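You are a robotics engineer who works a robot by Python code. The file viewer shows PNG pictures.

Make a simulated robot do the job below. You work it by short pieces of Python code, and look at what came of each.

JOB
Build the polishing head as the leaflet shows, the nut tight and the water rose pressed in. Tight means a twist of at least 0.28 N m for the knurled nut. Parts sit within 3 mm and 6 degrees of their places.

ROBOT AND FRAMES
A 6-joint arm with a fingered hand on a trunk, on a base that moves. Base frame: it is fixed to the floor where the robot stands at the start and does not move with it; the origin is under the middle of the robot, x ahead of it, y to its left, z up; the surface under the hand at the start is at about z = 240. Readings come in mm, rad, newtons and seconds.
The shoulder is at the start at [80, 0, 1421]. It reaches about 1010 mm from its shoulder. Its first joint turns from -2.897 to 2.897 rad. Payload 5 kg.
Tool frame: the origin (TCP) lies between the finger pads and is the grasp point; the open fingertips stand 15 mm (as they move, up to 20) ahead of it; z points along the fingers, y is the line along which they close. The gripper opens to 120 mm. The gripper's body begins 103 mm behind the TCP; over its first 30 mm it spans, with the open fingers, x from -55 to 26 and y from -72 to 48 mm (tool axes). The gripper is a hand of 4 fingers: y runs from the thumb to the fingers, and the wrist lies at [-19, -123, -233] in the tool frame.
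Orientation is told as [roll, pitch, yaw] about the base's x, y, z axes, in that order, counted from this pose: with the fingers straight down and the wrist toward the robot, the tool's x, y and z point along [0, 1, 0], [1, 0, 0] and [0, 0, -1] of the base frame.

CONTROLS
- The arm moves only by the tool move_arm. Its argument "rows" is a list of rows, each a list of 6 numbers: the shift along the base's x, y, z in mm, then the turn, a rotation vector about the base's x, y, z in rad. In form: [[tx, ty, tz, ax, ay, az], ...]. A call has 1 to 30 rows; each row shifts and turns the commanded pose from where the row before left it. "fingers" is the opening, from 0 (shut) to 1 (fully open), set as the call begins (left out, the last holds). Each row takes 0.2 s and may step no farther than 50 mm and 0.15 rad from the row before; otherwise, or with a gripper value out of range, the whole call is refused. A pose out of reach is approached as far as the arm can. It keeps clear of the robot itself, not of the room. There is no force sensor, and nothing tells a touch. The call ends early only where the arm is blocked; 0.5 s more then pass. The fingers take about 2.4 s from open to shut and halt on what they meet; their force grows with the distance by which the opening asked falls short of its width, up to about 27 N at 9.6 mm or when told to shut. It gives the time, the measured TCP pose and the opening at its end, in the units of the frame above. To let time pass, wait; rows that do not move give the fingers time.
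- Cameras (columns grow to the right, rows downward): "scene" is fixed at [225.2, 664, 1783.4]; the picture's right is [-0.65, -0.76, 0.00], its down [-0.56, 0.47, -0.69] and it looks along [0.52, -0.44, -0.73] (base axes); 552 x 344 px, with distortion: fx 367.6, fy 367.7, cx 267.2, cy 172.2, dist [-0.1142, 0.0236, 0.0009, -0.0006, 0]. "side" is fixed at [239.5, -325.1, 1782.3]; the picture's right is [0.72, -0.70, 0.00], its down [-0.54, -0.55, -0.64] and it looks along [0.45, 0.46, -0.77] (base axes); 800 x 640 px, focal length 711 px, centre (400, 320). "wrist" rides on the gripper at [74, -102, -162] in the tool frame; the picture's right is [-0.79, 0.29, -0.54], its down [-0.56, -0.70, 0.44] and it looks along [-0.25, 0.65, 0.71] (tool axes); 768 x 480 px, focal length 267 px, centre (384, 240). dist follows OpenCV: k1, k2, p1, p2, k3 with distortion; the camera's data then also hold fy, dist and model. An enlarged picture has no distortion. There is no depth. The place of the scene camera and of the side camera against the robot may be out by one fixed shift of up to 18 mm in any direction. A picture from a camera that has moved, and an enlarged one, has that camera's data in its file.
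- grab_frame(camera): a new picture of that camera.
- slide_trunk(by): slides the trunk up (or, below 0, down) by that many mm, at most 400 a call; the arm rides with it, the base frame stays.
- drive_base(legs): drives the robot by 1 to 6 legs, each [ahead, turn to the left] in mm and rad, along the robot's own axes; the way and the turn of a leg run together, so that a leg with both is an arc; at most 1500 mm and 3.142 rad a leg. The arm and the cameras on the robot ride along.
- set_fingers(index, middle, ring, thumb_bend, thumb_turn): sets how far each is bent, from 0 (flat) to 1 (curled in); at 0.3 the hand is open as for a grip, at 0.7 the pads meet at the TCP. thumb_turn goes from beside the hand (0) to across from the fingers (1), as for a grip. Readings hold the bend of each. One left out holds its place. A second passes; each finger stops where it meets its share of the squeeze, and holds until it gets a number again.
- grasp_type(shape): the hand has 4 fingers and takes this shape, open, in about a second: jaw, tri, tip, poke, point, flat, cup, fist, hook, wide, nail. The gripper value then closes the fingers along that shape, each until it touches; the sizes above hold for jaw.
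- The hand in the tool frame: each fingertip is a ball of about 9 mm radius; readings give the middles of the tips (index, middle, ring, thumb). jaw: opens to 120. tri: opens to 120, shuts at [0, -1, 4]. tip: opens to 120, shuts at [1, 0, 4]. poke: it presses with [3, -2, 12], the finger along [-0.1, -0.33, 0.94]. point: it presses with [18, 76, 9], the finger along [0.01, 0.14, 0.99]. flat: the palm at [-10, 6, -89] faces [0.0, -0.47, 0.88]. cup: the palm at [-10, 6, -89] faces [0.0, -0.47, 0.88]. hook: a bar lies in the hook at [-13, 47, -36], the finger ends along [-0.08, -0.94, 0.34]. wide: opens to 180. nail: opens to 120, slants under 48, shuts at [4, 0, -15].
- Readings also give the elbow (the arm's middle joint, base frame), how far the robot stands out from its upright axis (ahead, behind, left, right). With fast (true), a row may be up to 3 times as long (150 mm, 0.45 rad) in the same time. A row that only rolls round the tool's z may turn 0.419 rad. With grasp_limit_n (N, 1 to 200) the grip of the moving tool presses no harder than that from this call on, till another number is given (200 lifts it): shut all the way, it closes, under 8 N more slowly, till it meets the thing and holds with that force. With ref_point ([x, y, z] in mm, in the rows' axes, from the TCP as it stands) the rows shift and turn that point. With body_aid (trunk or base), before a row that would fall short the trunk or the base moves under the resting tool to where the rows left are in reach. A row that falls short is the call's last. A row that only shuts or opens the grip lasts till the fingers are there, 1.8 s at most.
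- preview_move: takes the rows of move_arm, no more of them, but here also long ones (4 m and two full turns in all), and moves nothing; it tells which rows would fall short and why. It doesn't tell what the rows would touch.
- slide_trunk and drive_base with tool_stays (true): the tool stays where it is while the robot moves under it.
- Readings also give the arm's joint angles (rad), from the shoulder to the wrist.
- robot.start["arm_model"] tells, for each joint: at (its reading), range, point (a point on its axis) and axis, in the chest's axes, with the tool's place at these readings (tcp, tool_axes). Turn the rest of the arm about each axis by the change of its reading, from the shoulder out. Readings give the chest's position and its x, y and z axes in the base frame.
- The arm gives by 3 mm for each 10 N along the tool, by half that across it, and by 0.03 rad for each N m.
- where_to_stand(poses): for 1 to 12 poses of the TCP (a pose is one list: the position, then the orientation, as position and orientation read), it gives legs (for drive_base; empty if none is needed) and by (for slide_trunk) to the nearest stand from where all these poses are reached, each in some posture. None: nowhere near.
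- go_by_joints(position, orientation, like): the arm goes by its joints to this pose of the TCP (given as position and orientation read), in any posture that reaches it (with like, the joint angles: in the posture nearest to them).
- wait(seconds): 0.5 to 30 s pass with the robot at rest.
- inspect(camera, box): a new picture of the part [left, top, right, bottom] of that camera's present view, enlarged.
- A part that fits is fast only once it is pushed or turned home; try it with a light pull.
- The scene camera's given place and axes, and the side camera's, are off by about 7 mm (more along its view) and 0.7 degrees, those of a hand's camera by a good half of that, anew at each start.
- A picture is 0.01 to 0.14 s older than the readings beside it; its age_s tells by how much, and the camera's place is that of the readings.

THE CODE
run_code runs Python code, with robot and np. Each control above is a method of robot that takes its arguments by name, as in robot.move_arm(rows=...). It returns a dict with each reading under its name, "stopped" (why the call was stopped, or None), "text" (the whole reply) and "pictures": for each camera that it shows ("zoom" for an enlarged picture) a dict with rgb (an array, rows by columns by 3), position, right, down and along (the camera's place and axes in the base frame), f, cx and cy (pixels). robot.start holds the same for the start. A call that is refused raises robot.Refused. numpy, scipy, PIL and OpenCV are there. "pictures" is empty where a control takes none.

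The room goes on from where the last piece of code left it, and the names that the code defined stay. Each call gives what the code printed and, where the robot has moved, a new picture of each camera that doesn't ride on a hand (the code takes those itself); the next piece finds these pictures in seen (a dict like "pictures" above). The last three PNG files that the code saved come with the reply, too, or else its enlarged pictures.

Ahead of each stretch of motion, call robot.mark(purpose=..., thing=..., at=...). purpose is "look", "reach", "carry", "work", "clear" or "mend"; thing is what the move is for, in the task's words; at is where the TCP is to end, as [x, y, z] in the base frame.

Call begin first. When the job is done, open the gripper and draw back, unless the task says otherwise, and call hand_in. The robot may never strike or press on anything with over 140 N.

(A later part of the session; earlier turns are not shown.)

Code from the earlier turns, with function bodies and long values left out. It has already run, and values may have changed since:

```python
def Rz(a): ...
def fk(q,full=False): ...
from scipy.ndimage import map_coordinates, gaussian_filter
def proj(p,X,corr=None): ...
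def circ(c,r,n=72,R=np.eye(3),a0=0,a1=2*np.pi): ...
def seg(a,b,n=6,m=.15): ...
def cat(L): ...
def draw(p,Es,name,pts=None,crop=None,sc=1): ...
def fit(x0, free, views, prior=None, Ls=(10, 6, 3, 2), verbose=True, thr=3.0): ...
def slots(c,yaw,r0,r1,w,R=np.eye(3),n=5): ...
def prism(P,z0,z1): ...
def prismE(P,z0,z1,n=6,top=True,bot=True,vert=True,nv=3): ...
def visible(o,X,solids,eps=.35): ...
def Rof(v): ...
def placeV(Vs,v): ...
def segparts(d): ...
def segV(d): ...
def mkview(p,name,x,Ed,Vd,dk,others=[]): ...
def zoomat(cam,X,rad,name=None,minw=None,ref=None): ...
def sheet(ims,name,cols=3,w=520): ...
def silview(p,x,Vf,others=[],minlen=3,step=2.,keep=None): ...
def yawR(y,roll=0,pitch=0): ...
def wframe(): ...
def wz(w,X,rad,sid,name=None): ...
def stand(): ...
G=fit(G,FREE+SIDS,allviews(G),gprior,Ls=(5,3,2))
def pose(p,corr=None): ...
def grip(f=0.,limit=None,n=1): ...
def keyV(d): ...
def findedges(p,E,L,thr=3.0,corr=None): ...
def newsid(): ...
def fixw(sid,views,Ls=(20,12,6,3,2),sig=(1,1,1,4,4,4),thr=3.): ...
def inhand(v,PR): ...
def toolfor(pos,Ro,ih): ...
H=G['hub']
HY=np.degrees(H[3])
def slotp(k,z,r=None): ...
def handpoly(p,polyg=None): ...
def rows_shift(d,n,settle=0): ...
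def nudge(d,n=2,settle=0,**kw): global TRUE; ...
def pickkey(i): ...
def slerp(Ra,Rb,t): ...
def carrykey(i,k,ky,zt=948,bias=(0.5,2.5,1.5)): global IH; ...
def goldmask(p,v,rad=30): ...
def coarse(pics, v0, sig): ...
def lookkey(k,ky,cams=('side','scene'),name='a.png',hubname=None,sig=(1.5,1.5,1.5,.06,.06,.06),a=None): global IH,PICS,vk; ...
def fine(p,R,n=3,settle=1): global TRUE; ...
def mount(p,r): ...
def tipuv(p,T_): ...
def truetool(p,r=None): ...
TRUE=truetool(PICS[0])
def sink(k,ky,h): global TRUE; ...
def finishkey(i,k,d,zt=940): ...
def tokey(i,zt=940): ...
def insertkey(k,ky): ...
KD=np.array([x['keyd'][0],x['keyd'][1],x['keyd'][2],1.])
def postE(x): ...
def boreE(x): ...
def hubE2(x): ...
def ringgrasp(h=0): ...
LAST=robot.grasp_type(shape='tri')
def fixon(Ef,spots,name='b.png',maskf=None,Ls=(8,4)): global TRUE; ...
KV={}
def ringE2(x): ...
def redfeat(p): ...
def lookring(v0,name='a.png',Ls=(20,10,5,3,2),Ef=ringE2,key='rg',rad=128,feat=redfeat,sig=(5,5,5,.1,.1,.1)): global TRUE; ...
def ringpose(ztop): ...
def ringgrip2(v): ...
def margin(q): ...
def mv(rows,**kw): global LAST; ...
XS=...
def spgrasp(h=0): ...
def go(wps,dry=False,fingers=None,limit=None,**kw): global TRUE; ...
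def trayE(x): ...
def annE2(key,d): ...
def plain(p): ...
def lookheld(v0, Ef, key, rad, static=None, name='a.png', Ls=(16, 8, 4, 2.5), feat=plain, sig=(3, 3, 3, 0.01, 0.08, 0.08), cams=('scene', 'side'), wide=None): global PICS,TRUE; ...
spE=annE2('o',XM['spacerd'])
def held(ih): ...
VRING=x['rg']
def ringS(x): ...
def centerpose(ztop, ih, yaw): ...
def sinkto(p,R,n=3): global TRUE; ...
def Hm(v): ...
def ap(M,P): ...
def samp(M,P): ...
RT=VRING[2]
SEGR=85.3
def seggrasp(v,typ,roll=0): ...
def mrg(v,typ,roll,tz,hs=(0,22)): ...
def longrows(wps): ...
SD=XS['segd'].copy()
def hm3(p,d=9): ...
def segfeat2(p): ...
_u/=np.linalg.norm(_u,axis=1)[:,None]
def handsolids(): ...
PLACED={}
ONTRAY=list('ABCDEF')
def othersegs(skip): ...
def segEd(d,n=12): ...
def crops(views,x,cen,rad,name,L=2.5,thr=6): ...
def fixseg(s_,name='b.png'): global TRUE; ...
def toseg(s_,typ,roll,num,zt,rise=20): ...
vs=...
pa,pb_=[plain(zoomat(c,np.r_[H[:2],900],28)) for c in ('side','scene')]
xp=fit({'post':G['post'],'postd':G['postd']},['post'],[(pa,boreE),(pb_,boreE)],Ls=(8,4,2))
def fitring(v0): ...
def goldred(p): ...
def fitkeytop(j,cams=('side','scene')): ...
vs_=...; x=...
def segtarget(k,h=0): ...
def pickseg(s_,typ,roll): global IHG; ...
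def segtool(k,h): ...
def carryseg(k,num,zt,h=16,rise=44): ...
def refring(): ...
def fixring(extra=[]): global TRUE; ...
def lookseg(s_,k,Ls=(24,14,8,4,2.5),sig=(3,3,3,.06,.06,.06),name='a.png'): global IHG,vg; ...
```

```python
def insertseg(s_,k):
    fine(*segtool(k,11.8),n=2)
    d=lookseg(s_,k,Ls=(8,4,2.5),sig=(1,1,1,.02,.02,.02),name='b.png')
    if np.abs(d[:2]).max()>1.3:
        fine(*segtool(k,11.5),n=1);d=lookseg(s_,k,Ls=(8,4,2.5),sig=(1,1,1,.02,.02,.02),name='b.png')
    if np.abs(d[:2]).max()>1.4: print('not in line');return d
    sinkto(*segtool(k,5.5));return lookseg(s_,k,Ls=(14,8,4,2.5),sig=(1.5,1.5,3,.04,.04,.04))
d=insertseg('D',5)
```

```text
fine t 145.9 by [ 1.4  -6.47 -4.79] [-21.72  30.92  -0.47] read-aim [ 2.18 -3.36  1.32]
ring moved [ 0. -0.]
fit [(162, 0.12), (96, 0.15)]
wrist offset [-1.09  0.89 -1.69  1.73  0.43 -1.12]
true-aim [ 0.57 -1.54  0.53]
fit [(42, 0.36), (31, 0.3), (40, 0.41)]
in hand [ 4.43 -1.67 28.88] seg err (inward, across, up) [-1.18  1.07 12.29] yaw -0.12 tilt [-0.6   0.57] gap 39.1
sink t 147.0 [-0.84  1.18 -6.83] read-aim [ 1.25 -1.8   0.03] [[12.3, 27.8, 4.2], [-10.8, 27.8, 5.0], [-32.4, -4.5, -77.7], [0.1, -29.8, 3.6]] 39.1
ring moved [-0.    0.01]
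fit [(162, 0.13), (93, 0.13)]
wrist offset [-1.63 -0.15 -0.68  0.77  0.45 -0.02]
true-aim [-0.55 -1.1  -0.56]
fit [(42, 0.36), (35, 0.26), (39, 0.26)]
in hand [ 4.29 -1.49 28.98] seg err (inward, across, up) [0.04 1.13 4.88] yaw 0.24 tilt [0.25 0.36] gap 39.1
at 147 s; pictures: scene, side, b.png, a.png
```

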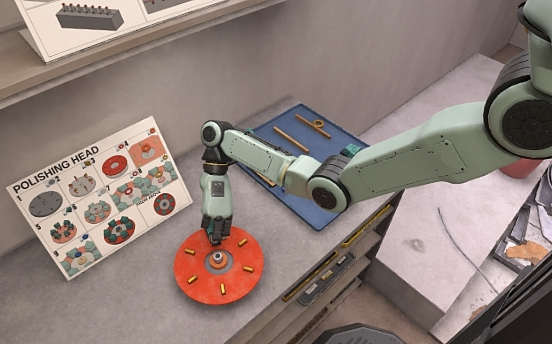

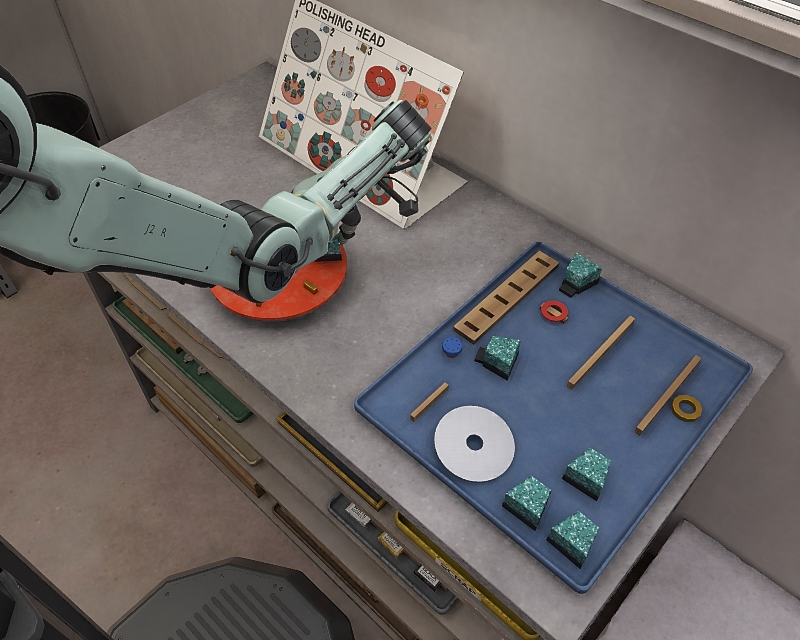

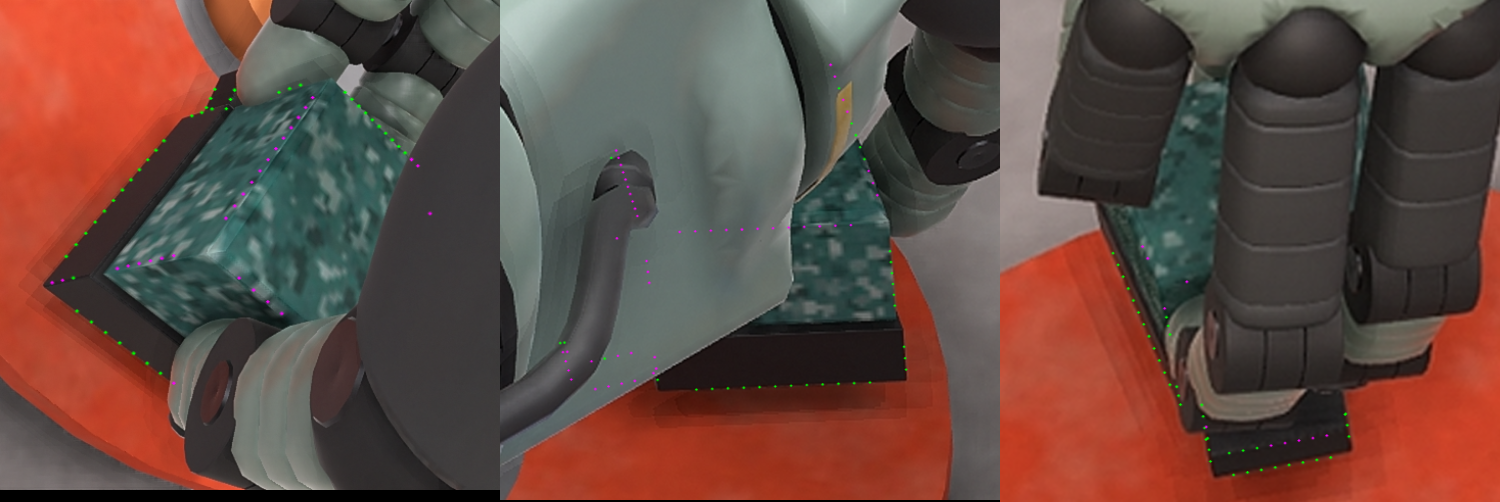

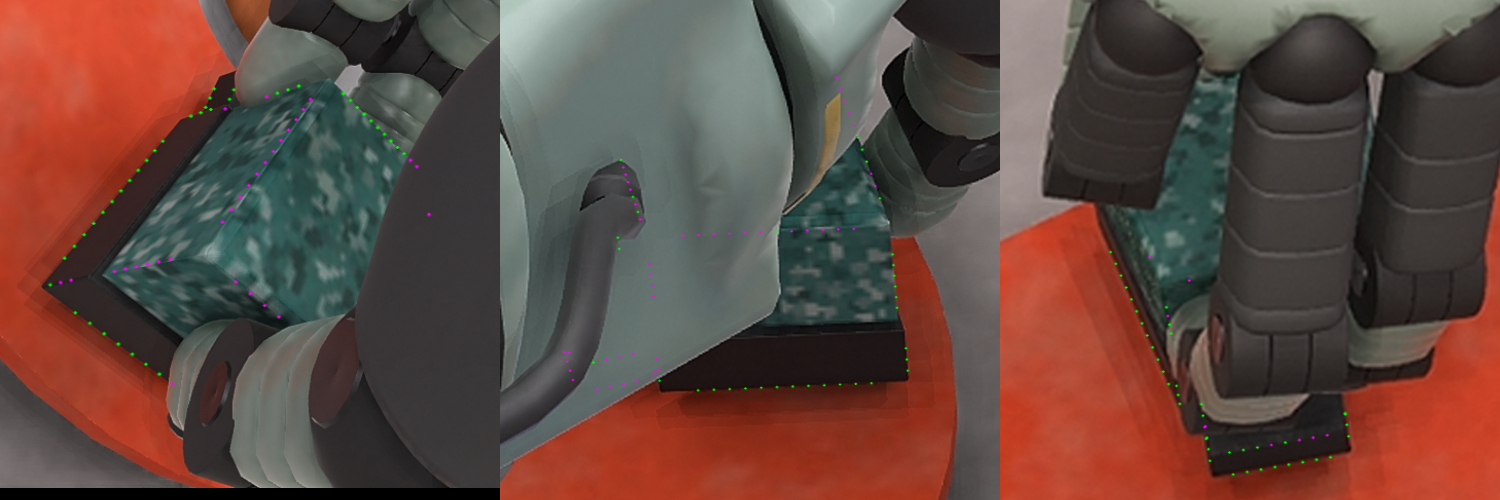

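```python
def finishseg(k,num):
    global TRUE
    p,R=segtool(k,-.3);p[:2]=(p[:2]+TRUE[0][:2])/2;fine(p,slerp(TRUE[1],R,.7),n=2,settle=0)
    robot.mark(purpose='clear',thing='segment %d'%num,at=list(TRUE[0]+[0,0,40]))
    grip(58/120);PLACED[k]=segtarget(k)
def checkseg(k,name='c.png'):
    v0=PLACED.pop(k);c=v0[:3]+[0,0,15];sol=othersegs(None)+handsolids();ps=[segfeat2(zoomat(cm,c,40)) for cm in ('side','scene')];x={'g':v0,'segd':SD}
    for L in (8,4,2.5):
        vs_=[mkview(p,'g',x,segEd,segV,'segd',sol) for p in ps];vs_=[(p,f) for p,f in vs_ if len(f(x)[0])]
        x=fit(x,['g'],vs_,Ls=(L,),verbose=L==2.5,thr=6,prior=lambda y:(y['g']-v0)/[2,2,2,.03,.03,.03])
    v=x['g'];PLACED[k]=v;a=np.radians(HY+60*k+180);print('placed',k,Rz(-a)@(v[:3]-slotp(k,RT,SEGR)),'yaw %.2f'%((np.degrees(v[3]-a)+180)%360-180),'tilt',np.degrees(v[4:]))
    if name: crops(vs_,x,c,48,name)
def toseg(s_,typ,roll,num,zt,rise=20,lag=.05):
    p,R=seggrasp(XS[s_],typ,roll);P0,Ra=TRUE
    robot.mark(purpose='reach',thing='segment %d'%num,at=list(p))
    go([(P0+[0,0,rise],Ra),(np.r_[P0[:2]*.95+p[:2]*.05,zt],slerp(Ra,R,lag)),(np.r_[P0[:2]*.06+p[:2]*.94,min(zt,945)],slerp(Ra,R,.96)),(p+[0,0,36],R)],blend=14)
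    fixseg(s_,name=None)
finishseg(5,1);toseg('C',0,0,2,zt=956,rise=36,lag=.1);checkseg(5)
pickseg('C',0,0);carryseg(4,2,944);d=lookseg('C',4)
```

```text
fine t 147.8 by [ 0.18  0.56 -5.19] [-3.01 -4.37 -2.88] read-aim [ 1.62 -0.16  1.58]
grip t 149.5 gap 57.3 [[10.9, 38.3, 4.5], [-10.8, 38.6, 4.6], [-33.4, -8.4, -66.4], [-0.1, -38.8, 3.5]] [755.1, 394.7, 916.6]
n 22 m 0.04 t 154.6 at [ 751.  -177.6  921.2] read-aim [ 1.82  0.99 -0.76] [ 2.84  1.39 -0.4 ] gap 57.1
fit [(61, 0.33), (95, 0.39), (56, 0.24), (50, 0.18), (90, 0.1), (32, 0.06), (0, None)]
wrist offset [-0.14 -0.24 -1.14 -1.84 -0.43  0.92]
true-aim [ 2.91  1.12 -0.94]
fit [(88, 0.27), (108, 0.42)]
placed 5 [ 0.43 -0.22  0.47] yaw 0.09 tilt [ 0.34 -0.3 ]
n 5 m 0.60 t 156.5 at [ 748.7 -177.8  886.7] read-aim [-0.48  0.79  0.74] [-0.27  1.98  3.6 ] gap 60.8
grip t 158.2 gap 38.9 [[11.0, 26.2, 5.2], [-11.3, 25.4, 4.1], [-33.3, -7.9, -72.1], [0.1, -31.2, 2.9]] [748.7, -177.8, 886.6]
n 17 m 0.26 t 162.1 at [683.3 351.1 933.7] read-aim [-1.31 -0.3   2.18] [-6.72 -0.07  2.98] gap 38.4
ring moved [ 0.   -0.02]
fit [(157, 0.1), (96, 0.14)]
wrist offset [-1.15  0.63 -0.7  -2.08 -1.76  1.02]
true-aim [-2.59 -0.31  1.56]
fit [(48, 0.58), (30, 0.71), (47, 0.38)]
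in hand [-0.22 -3.02 29.76] seg err (inward, across, up) [-3.32  2.36 17.02] yaw -1.13 tilt [-1.56 -0.65] gap 38.4
at 162 s; pictures: scene, side, c.png, a.png
```

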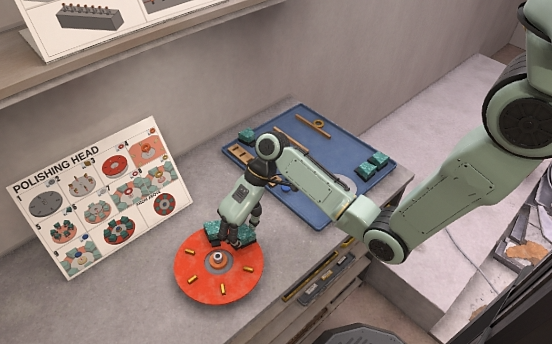

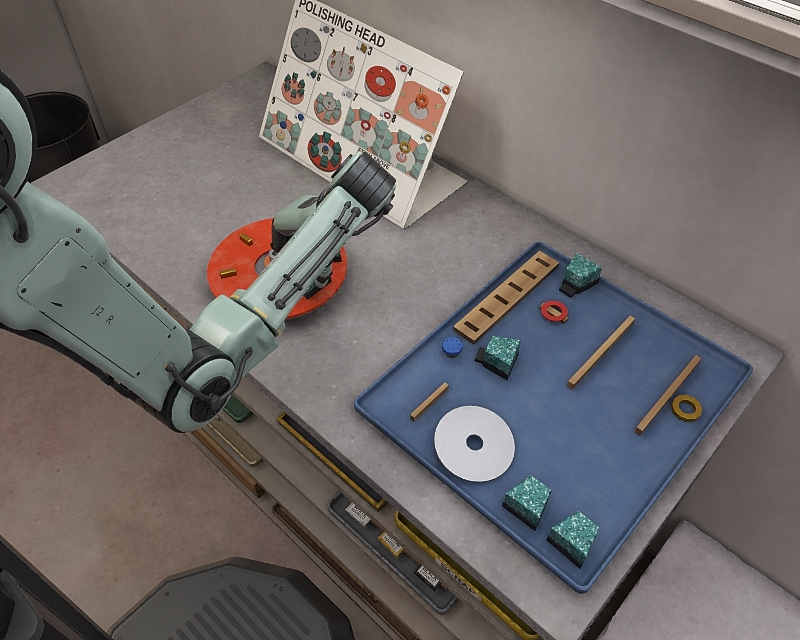

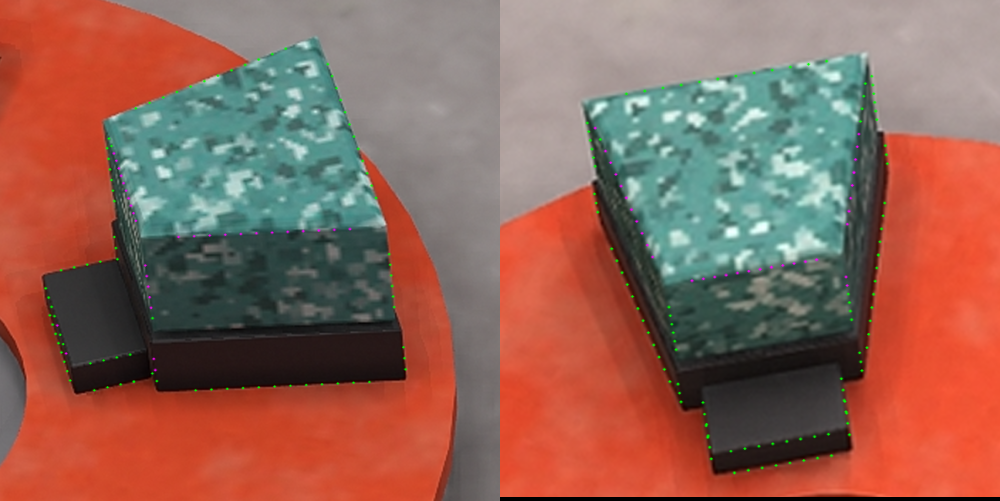

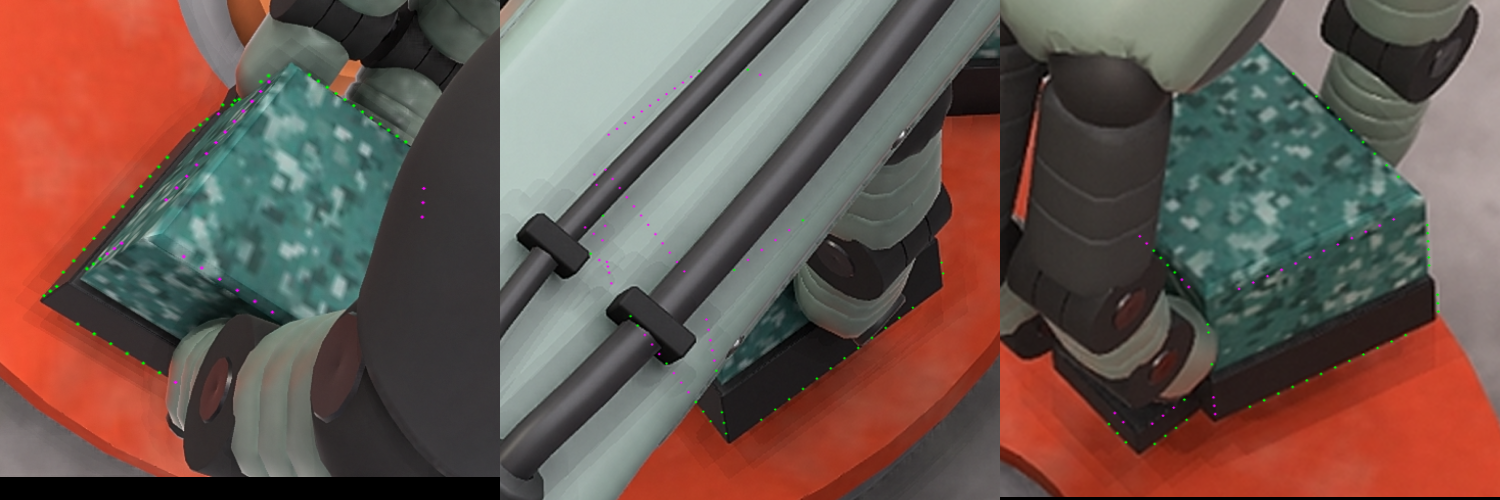

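```python
d=insertseg('C',4)
```

```text
fine t 163.2 by [ 2.46  2.64 -5.14] [27.16 11.66 19.7 ] read-aim [ 1.92 -1.04  0.45]
ring moved [-0. -0.]
fit [(157, 0.12), (104, 0.12)]
wrist offset [-0.84  0.68 -0.33 -1.45 -1.45 -0.17]
true-aim [ 0.81 -0.22 -0.77]
fit [(46, 0.34), (28, 0.64), (44, 0.34)]
in hand [-0.19 -2.91 29.75] seg err (inward, across, up) [-0.02 -0.66 11.04] yaw 0.43 tilt [0.77 0.91] gap 38.4
sink t 164.3 [-1.12  0.39 -5.57] read-aim [ 0.23 -0.51  0.1 ] [[11.0, 26.2, 5.2], [-11.4, 25.5, 3.6], [-33.2, -5.0, -78.0], [0.1, -31.2, 2.9]] 38.1
ring moved [0. 0.]
fit [(156, 0.1), (96, 0.17)]
wrist offset [-0.56  0.75 -0.45  0.99 -1.09  1.12]
true-aim [-0.46  0.09 -0.55]
fit [(47, 0.41), (35, 0.79), (46, 0.5)]
in hand [-0.45 -3.01 29.54] seg err (inward, across, up) [ 0.15 -0.01  5.15] yaw -0.57 tilt [ 0.39 -2.07] gap 38.1
at 164 s; pictures: scene, side, b.png, a.png
```

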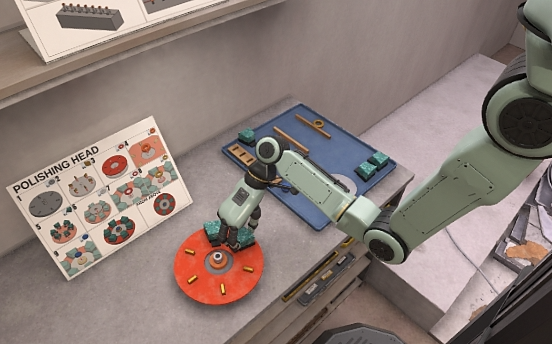

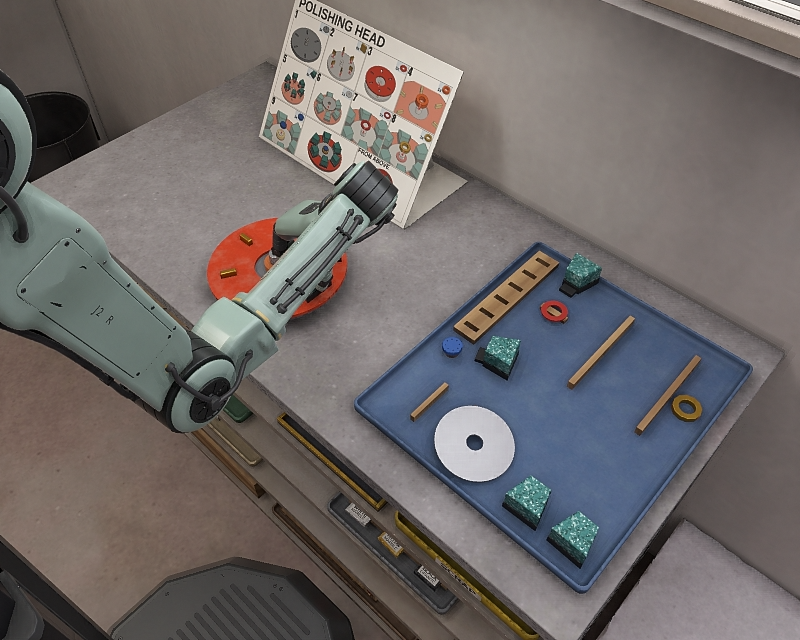

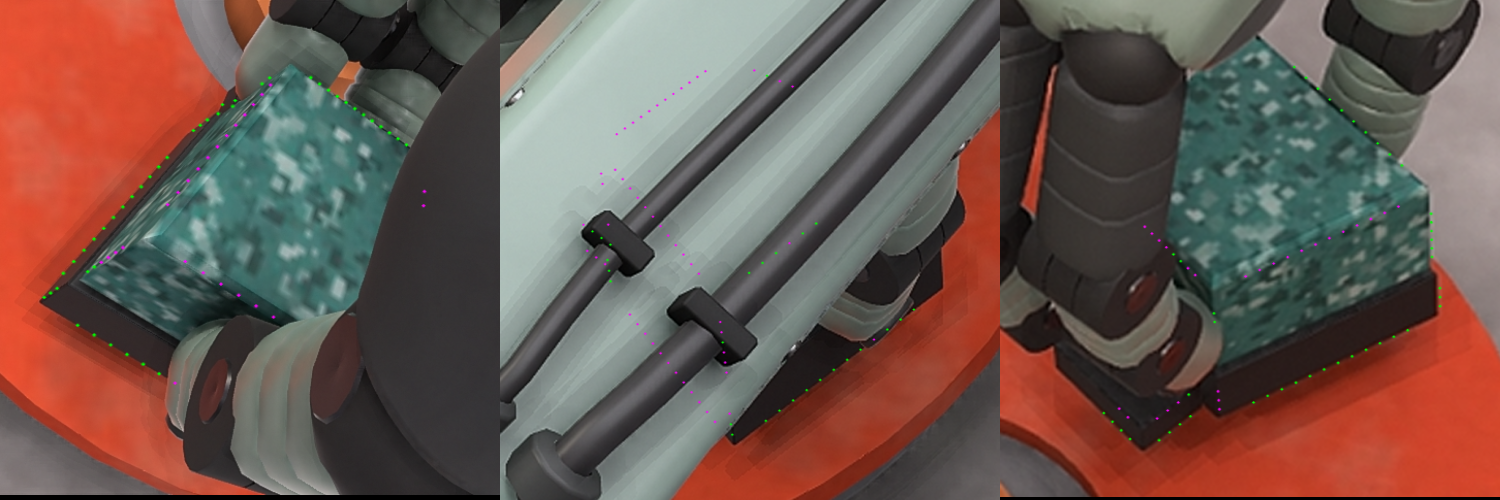

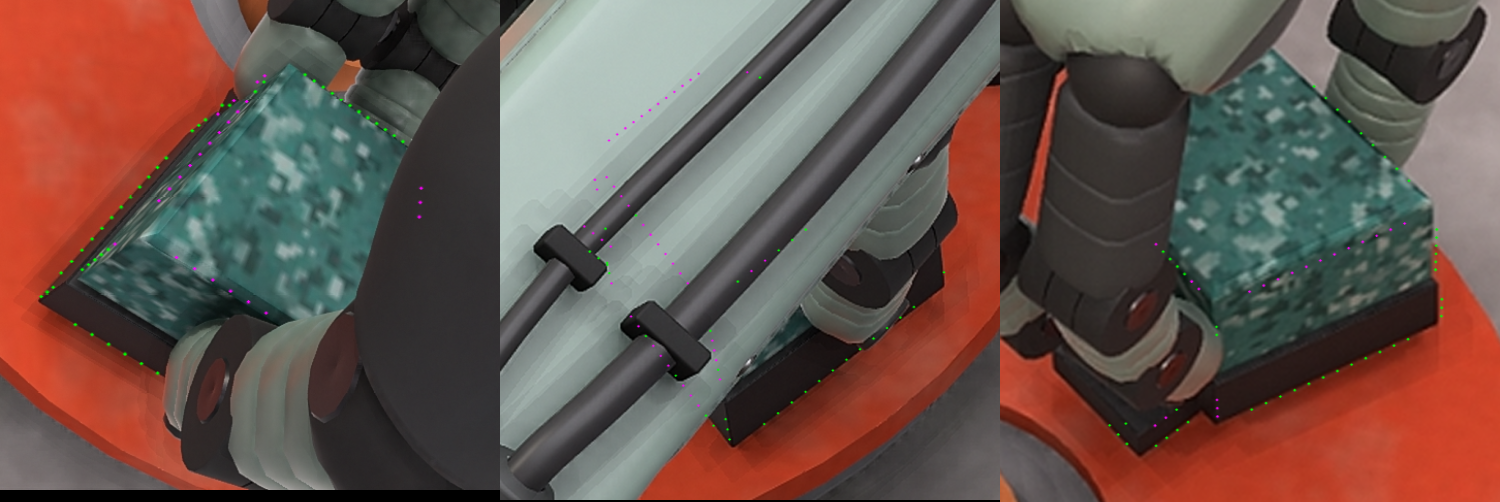

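```python
_hs=handsolids
def handsolids():
    out=_hs();st=stand();_,_,pts_,_=fk(np.array(LAST['joint angles']),True);W_=pts_@Rz(st[2]).T+[st[0],st[1],st[3]]
    for a,b,r_ in [(1,2,70),(2,4,52),(4,5,52)]: out.append(np.vstack([W_[a]+_u*r_,W_[b]+_u*r_]))
    return out
def finishseg(k,num):
    global TRUE
    p,R=segtool(k,-.3);p[:2]=(p[:2]+TRUE[0][:2])/2;fine(p,TRUE[1],n=2,settle=0)
    robot.mark(purpose='clear',thing='segment %d'%num,at=list(TRUE[0]+[0,0,40]))
    grip(58/120);PLACED[k]=segtarget(k)
def carryseg(k,num,zt,h=16,rise=44,bulge=None):
    p,R=segtool(k,h);P0,Ra=TRUE
    robot.mark(purpose='carry',thing='segment %d'%num,at=list(segtool(k,0)[0]))
    wps=[(P0+[0,0,rise],Ra),(np.r_[P0[:2]*.93+p[:2]*.07,min(zt,P0[2]+62)],slerp(Ra,R,.06))]
    if bulge: wps+=[(np.r_[bulge,zt],slerp(Ra,R,.55))]
    go(wps+[(np.r_[p[:2],zt],R),(p,R)],blend=16 if not bulge else 60,vmax=42)
def toseg(s_,typ,roll,num,zt,rise=36,lag=.05,bulge=None):
    p,R=seggrasp(XS[s_],typ,roll);P0,Ra=TRUE
    robot.mark(purpose='reach',thing='segment %d'%num,at=list(p))
    wps=[(P0+[0,0,rise],Ra),(np.r_[P0[:2]*.95+p[:2]*.05,zt],slerp(Ra,R,lag))]
    if bulge: wps+=[(np.r_[bulge,zt],slerp(Ra,R,.45))]
    go(wps+[(np.r_[P0[:2]*.06+p[:2]*.94,min(zt,945)],slerp(Ra,R,.96)),(p+[0,0,36],R)],blend=14 if not bulge else 60)
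    fixseg(s_,name=None)
finishseg(4,2);toseg('B',0,0,3,zt=958);checkseg(4)
pickseg('B',0,0);carryseg(2,3,968,bulge=(690,170));d=lookseg('B',2)
```

```text
fine t 165.0 by [ 0.52  0.03 -5.45] [0. 0. 0.] read-aim [1.18 0.67 3.01]
grip t 166.5 gap 57.7 [[11.0, 38.1, 4.7], [-11.3, 38.5, 5.2], [-32.8, -9.1, -65.9], [-0.6, -39.2, 2.8]] [686.6, 354.2, 916.1]
n 17 m 0.25 t 170.3 at [ 662.3 -223.5  922.6] read-aim [ 3.12 -1.17  0.33] [2.91 5.05 1.75] gap 57.6
fit [(62, 0.22), (66, 0.43), (54, 0.3), (25, 0.12), (0, None), (0, None)]
wrist offset [ 1.51 -1.41 -0.72  0.87  2.88  1.63]
true-aim [ 3.97 -1.39 -0.67]
fit [(77, 0.28), (83, 0.26)]
placed 4 [ 0.85 -0.38  0.63] yaw 0.07 tilt [-0.19 -0.27]
n 5 m 0.51 t 171.6 at [ 657.7 -221.8  887.6] read-aim [-1.48  0.53  1.33] [-2.96 -2.06  2.76] gap 61.2
grip t 173.3 gap 38.5 [[10.9, 27.0, 4.5], [-12.3, 28.0, 4.0], [-32.9, -8.0, -72.2], [0.0, -30.1, 3.1]] [657.7, -221.7, 887.5]
n 22 m 0.06 t 178.4 at [601.2 474.7 932.2] read-aim [-3.1  -0.48  0.68] [-4.64  1.18  0.15] gap 37.7
ring moved [0.03 0.02]
fit [(140, 0.14), (87, 0.2)]
wrist offset [-2.15 -0.64 -0.74 -2.16  1.46 -0.35]
true-aim [-4.81 -0.    0.79]
fit [(53, 0.66), (67, 0.54)]
in hand [-1.95 -2.14 34.89] seg err (inward, across, up) [-6.33 -4.33 11.11] yaw 0.33 tilt [-5.25  3.99] gap 37.7
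at 178 s; pictures: scene, side, c.png, a.png
```

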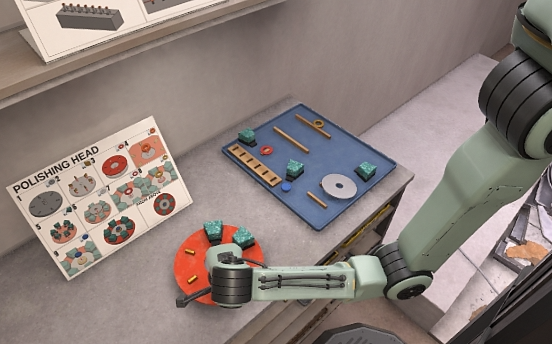

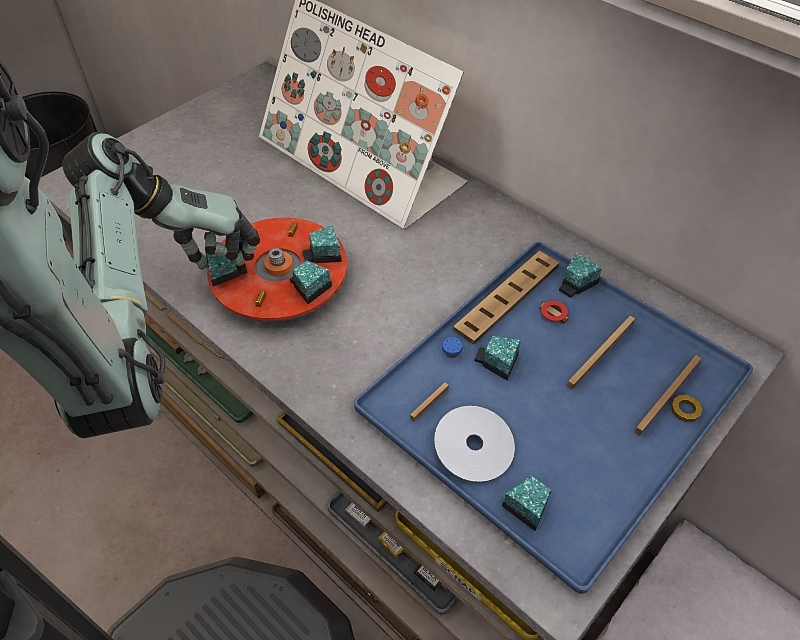

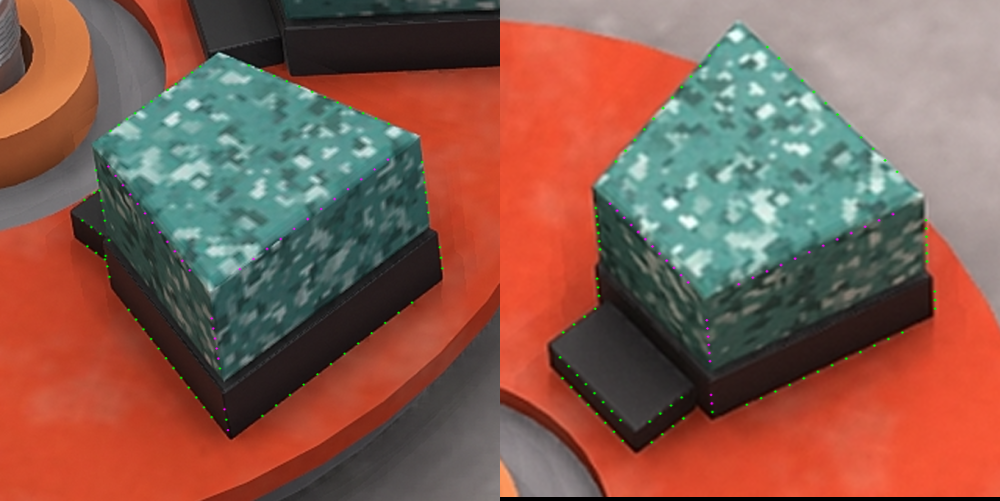

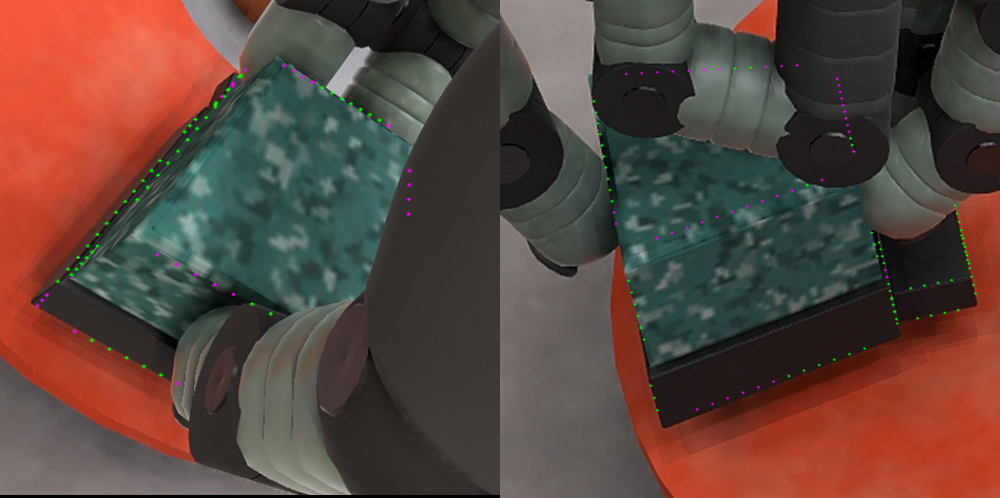

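```python
def score(vs_,x):
    s_=0
    for p,f in vs_:
        E=f(x);e,n,ok=findedges(p,E,3,6);r_=((proj(p,E[0])-e)*n).sum(1);s_+=np.exp(-(r_[ok]/1.2)**2).sum()
    return s_
def lookseg(s_,k,Ls=(20,12,7,4,2.5),sig=(3,3,3,.06,.06,.06),name='a.png',starts=1):
    global IHG,vg,PICS
    if s_ in ONTRAY: ONTRAY.remove(s_)
    w,sid,_=fixring(placeV(segV(SD),held(IHG)));v0=held(IHG);c=v0[:3]+[0,0,15];sol=othersegs(None)+handsolids()
    ps=PICS=[segfeat2(p) for p in [wz(w,c,45,sid),zoomat('side',c,40),zoomat('scene',c,40)]];res=[];rs=np.random.RandomState(1)
    for st in range(starts):
        x={'g':v0+(st>0)*rs.randn(6)*np.array(sig)*.6,'segd':SD}
        for L in Ls:
            if L==Ls[0] or L==Ls[-2]: vs_=[mkview(p,'g',x,segEd,segV,'segd',sol) for p in ps];vs_=[(p,f) for p,f in vs_ if len(f(x)[0])]
            x=fit(x,['g'],vs_,Ls=(L,),verbose=False,thr=6,prior=lambda y:(y['g']-v0)/sig)
        res.append((score(vs_,x),x,vs_))
    res.sort(key=lambda a:-a[0]);_,x,vs_=res[0];print('scores',[round(a[0]) for a in res],'of',[len(f(x)[0]) for p,f in vs_])
    vg=x['g'];IHG=inhand(vg,TRUE);t=segtarget(k);d=Rz(-t[3])@(vg[:3]-t[:3])
    print('in hand',IHG[0],'seg err (inward, across, up)',d,'yaw %.2f'%((np.degrees(vg[3]-t[3])+180)%360-180),'tilt',np.degrees(vg[4:]),'gap',LAST['finger_gap'])
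    if name: crops(vs_,x,vg[:3]+[0,0,15],48,name)
    return d
d=lookseg('B',2,starts=12,sig=(3,3,3,.06,.08,.08));print(LAST['fingertips'])
sheet([np.clip(p['_g']*1.6,0,255).astype(np.uint8) for p in PICS[:2]],'b.png',cols=2,w=700)
```

```text
ring moved [-0.02 -0.02]
fit [(140, 0.15), (86, 0.19)]
wrist offset [-2.14 -0.65 -0.66 -2.03  1.6  -0.59]
true-aim [-0.04  0.01  0.06]
scores [79, 78, 77, 76, 74, 73, 73, 72, 72, 71, 70, 68] of [75, 113]
in hand [-2.07 -2.1  36.  ] seg err (inward, across, up) [-6.32 -4.47 10.04] yaw 0.64 tilt [-5.9   3.77] gap 37.7
[[11.3, 26.7, 4.8], [-11.1, 26.7, 5.4], [-33.1, -4.8, -76.5], [0.0, -30.1, 3.1]]
at 178 s; pictures: a.png, b.png
```

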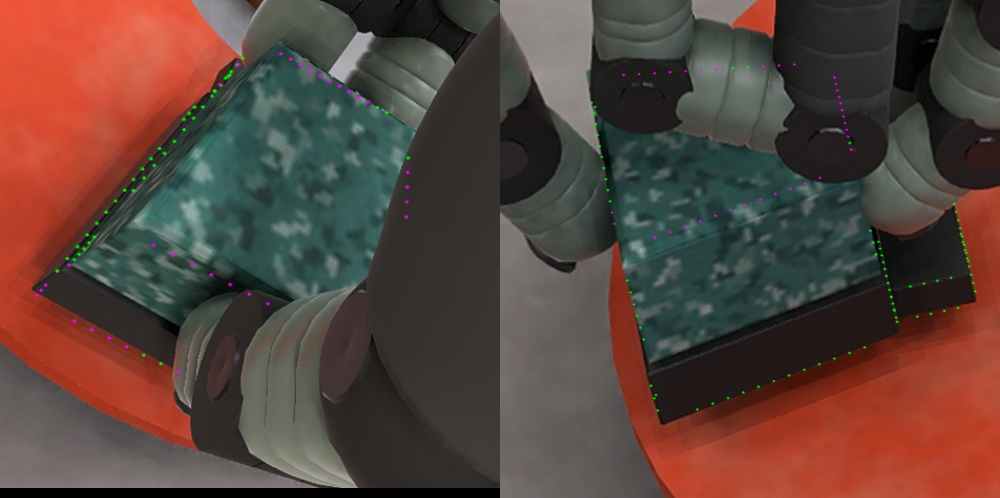

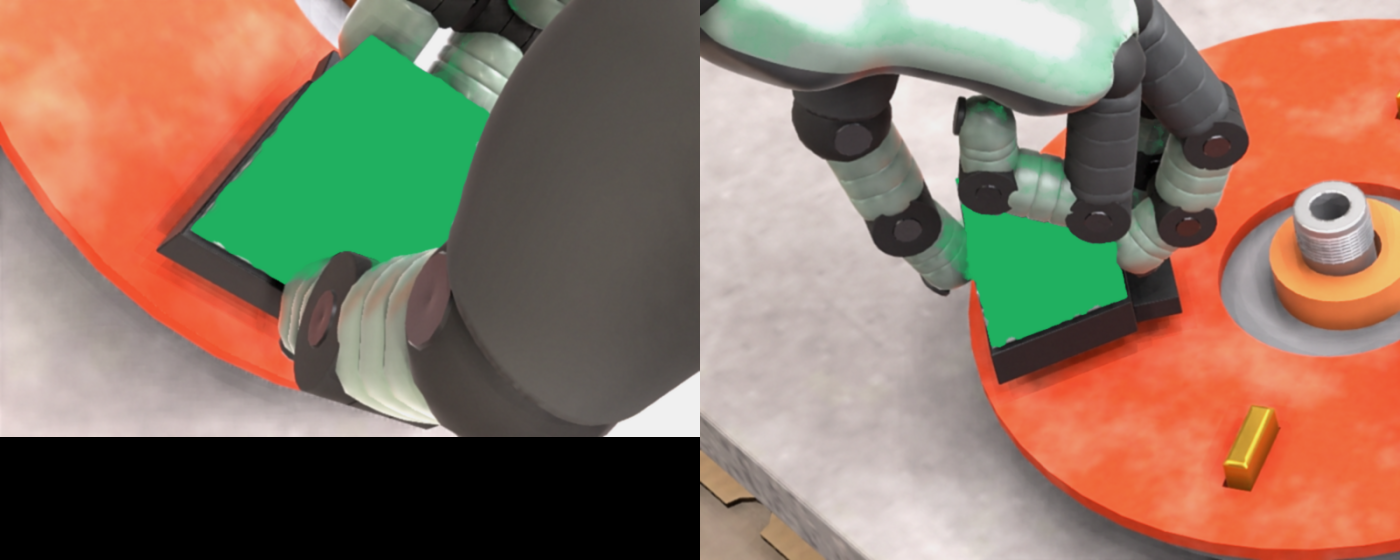

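```python
def segEd(d,n=12):
    a,b,c=segparts(d);V=prism(*c)
    return cat([prismE(*a,n=n,top=False),prismE(*b,n=n,nv=6),seg(V[0],V[1],4,.25),seg(V[1],V[2],8),seg(V[2],V[3],4,.25),seg(V[4],V[5],4,.25),seg(V[5],V[6],8),seg(V[6],V[7],4,.25)])
x={'segd':SD.copy(),'g5':PLACED[5].copy(),'g4':PLACED[4].copy(),'A':XS['A'].copy(),'E':XS['E'].copy()};vs_=[]
for nm in ('g5','g4','A','E'):
    for cm in ('side','scene'):
        p=segfeat2(zoomat(cm,x[nm][:3]+[0,0,15],40));o=[V for j in ('g5','g4') if j!=nm for V in placeV(segV(SD),x[j])]
        v_=mkview(p,nm,x,segEd,segV,'segd',handsolids()+o)
        if len(v_[1](x)[0])>20: vs_.append(v_)
x=fit(x,list(x),vs_,Ls=(5,3,2),thr=6,prior=lambda y:[y[j][i]/.001 for j in ('g5','g4','A','E') for i in (4,5)]+[(y[j][2]-RT)/.02 for j in ('g5','g4')])
print(x);SD=x['segd'];PLACED[5]=x['g5'];PLACED[4]=x['g4']
IHG=(np.array([-.3,-2,29.6]),inhand(np.r_[0,0,0,0,0,0.],(np.zeros(3),yawR(0)))[1])
d=lookseg('B',2,starts=8,sig=(2,2,2,.04,.04,.04),Ls=(14,9,6,4,2.5))
```

```text
fit [(101, 0.31), (129, 0.29), (98, 0.3), (68, 0.56), (106, 0.33), (105, 0.19), (113, 0.16), (107, 0.19)]
{'segd': array([45.74, 55.43, 33.76, 15.15,  0.91, 40.16, 15.12, 25.73,  7.52]), 'g5': array([755.91, 398.19, 886.32,   8.95,  -0.  ,   0.  ]), 'g4': array([685.19, 352.6 , 886.33,   7.91,   0.  ,   0.  ]), 'A': array([ 655.6 , -147.41,  856.62,    0.09,    0.  ,   -0.  ]), 'E': array([813.83,  40.67, 856.71,   1.95,  -0.  ,  -0.  ])}
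ring moved [0.02 0.02]
fit [(140, 0.15), (86, 0.2)]
wrist offset [-2.14 -0.67 -0.68 -1.94  1.52 -0.43]
true-aim [ 0.03 -0.   -0.03]
scores [115, 113, 104, 90, 89, 88, 77, 76] of [89, 129]
in hand [-0.18 -2.07 35.19] seg err (inward, across, up) [-6.27 -2.57 10.82] yaw 0.11 tilt [0.42 0.72] gap 37.7
at 178 s; pictures: a.png
```

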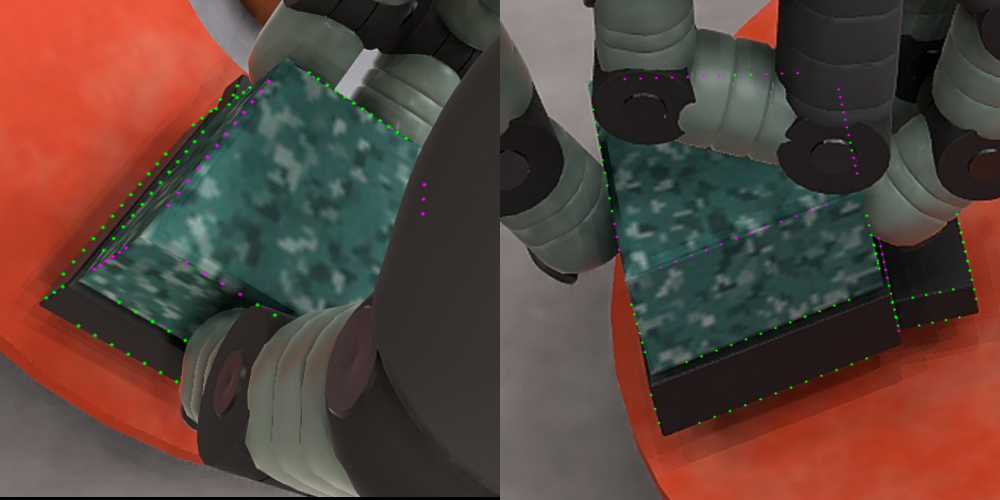

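```python
p,R=segtool(2,12.3);nudge([0,0,p[2]-TRUE[0][2]],1) if False else None
def insertseg(s_,k,h=11.8):
    fine(*segtool(k,h),n=2)
    d=lookseg(s_,k,Ls=(9,6,4,2.5),sig=(1,1,1.5,.02,.02,.02),name='b.png',starts=3)
    if np.abs(d[:2]).max()>1.3:
        fine(*segtool(k,11.5),n=1);d=lookseg(s_,k,Ls=(9,6,4,2.5),sig=(1,1,1.5,.02,.02,.02),name='b.png',starts=3)
    if np.abs(d[:2]).max()>1.4: print('not in line');return d
    sinkto(*segtool(k,5.5));return lookseg(s_,k,Ls=(9,6,4,2.5),sig=(1,1,3,.02,.02,.02),starts=3)
d=insertseg('B',2,h=12.6)
```

```text
fine t 179.4 by [ 6.3  -0.34  1.8 ] [ -7.31 -12.53  -1.96] read-aim [ 0.01  1.06 -0.14]
ring moved [-0.02 -0.02]
fit [(140, 0.14), (91, 0.2)]
wrist offset [-1.31 -0.94 -0.59 -0.5   1.33 -0.68]
true-aim [-0.54  0.76 -0.22]
scores [115, 115, 115] of [89, 129]
in hand [-0.17 -2.11 35.21] seg err (inward, across, up) [-1.08  0.4  12.37] yaw 0.15 tilt [0.15 0.35] gap 37.7
sink t 181.0 [ 0.56 -0.77 -6.86] read-aim [ 3.29 -0.13  1.34] [[11.3, 26.7, 4.8], [-10.7, 27.7, 5.2], [-33.1, -4.8, -76.5], [0.0, -30.1, 3.1]] 37.8
ring moved [0.03 0.02]
fit [(138, 0.17), (85, 0.22)]
wrist offset [-2.06 -1.03 -1.41 -1.36  0.44 -1.35]
true-aim [ 1.53 -0.14  1.67]
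scores [119, 119, 119] of [89, 130]
in hand [-0.28 -2.5  35.29] seg err (inward, across, up) [1.13 0.64 7.07] yaw 0.09 tilt [ 0.12 -0.01] gap 37.8
at 181 s; pictures: scene, side, b.png, a.png
```

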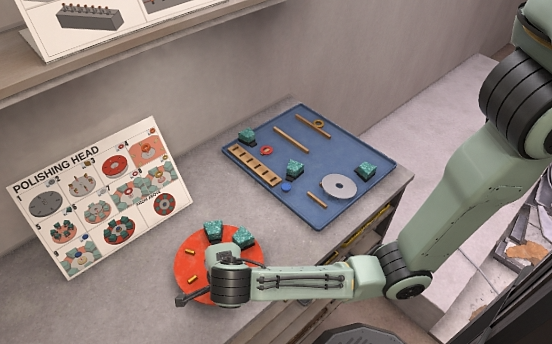

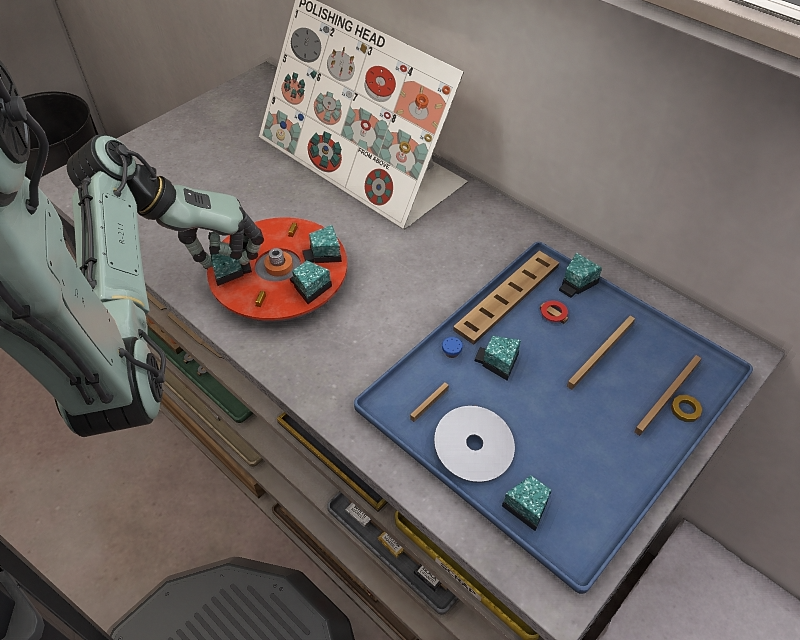

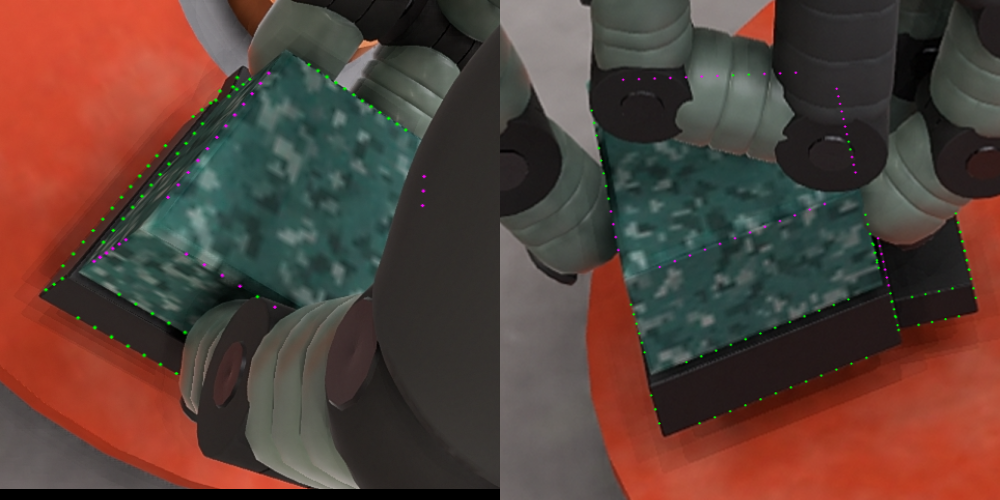

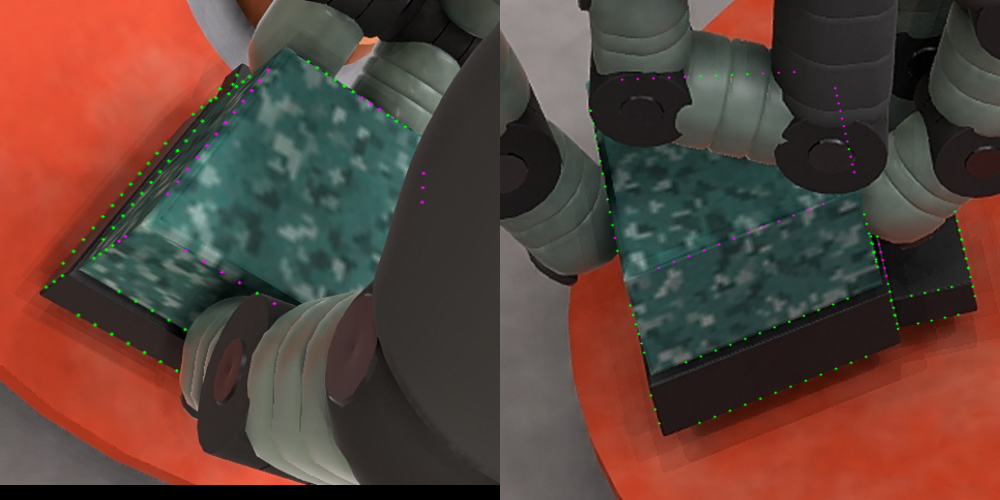

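```python
finishseg(2,3)
def segtarget(k,h=0):
    a=np.radians(HY+60*k);c=KV[k][:3]*.7+slotp(k,0)*.3
    return np.r_[c[0],c[1],RT+h,a+np.pi+.5*(KV[k][3]-a-np.pi/2),0,0]
def seggrasp(v,typ,roll=0):
    y=np.degrees(v[3])-180*typ;y=(y+150)%360-150;R=yawR(y,roll);return v[:3]+[0,0,23.5]-R@[0,0,4.2]+R@[0,1.2,0],R
def pickseg(s_,typ,roll):
    global IHG
    p,R=seggrasp(XS[s_],typ,roll);go([(p+[0,0,26],R),(p,R)],vmax=18,blend=6,fingers=62/120)
    grip(0,22);IHG=inhand(XS[s_],TRUE)
toseg('A',0,0,4,zt=958,rise=32,bulge=(680,190));checkseg(2)
pickseg('A',0,0)
def carryseg(k,num,zt,h=17,rise=44,bulge=None):
    p,R=segtool(k,h);P0,Ra=TRUE
    robot.mark(purpose='carry',thing='segment %d'%num,at=list(segtool(k,0)[0]))
    wps=[(P0+[0,0,rise],Ra),(np.r_[P0[:2]*.93+p[:2]*.07,min(zt,P0[2]+62)],slerp(Ra,R,.06))]
    if bulge: wps+=[(np.r_[bulge,zt],slerp(Ra,R,.55))]
    go(wps+[(np.r_[p[:2],zt],R),(p,R)],blend=16 if not bulge else 60,vmax=34)
carryseg(3,4,967,bulge=(690,190));d=lookseg('A',3,starts=6)
```

```text
fine t 181.6 by [-0.64  0.01 -7.37] [0. 0. 0.] read-aim [1.   0.1  1.04]
grip t 183.0 gap 58.1 [[12.4, 37.7, 4.4], [-11.1, 37.8, 5.7], [-32.8, -8.0, -66.1], [0.2, -40.3, 2.6]] [609.8, 474.1, 920.2]
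n 18 m 0.02 t 187.6 at [ 659.6 -148.1  917.7] read-aim [ 2.93 -0.81 -2.85] [ 1.26 -2.9   1.22] gap 58.6
fit [(79, 0.23), (71, 0.21), (130, 0.28), (48, 0.09), (6, 0.02)]
wrist offset [ 1.04 -1.01  0.14  0.01  0.19  0.03]
true-aim [ 4.73 -2.03 -2.02]
fit [(135, 0.35), (78, 0.29)]
placed 2 [ 1.07 -0.41  0.16] yaw 0.22 tilt [-0.16  0.02]
n 5 m 0.37 t 188.8 at [ 654.3 -145.1  886.1] read-aim [-2.37  2.19  1.55] [ 3.26 -2.72  1.23] gap 60.6
grip t 190.5 gap 37.9 [[11.1, 27.0, 5.2], [-11.8, 26.7, 5.1], [-32.9, -8.2, -72.0], [-0.2, -30.1, 3.1]] [654.2, -145.1, 886.0]
n 22 m 0.03 t 195.3 at [605.6 394.3 933.5] read-aim [-4.51  3.39  2.48] [-2.3  -6.    0.56] gap 37.5
ring moved [-0.05 -0.  ]
fit [(139, 0.25), (80, 0.42)]
wrist offset [  1.54   0.29   4.02 -11.41  12.38   3.86]
true-aim [-3.13  4.43  3.89]
scores [108, 82, 81, 80, 71, 68] of [87, 92, 94]
in hand [-2.88 -3.58 31.47] seg err (inward, across, up) [-2.99  2.3  17.19] yaw 1.17 tilt [-0.95  1.12] gap 37.5
at 195 s; pictures: scene, side, c.png, a.png
```

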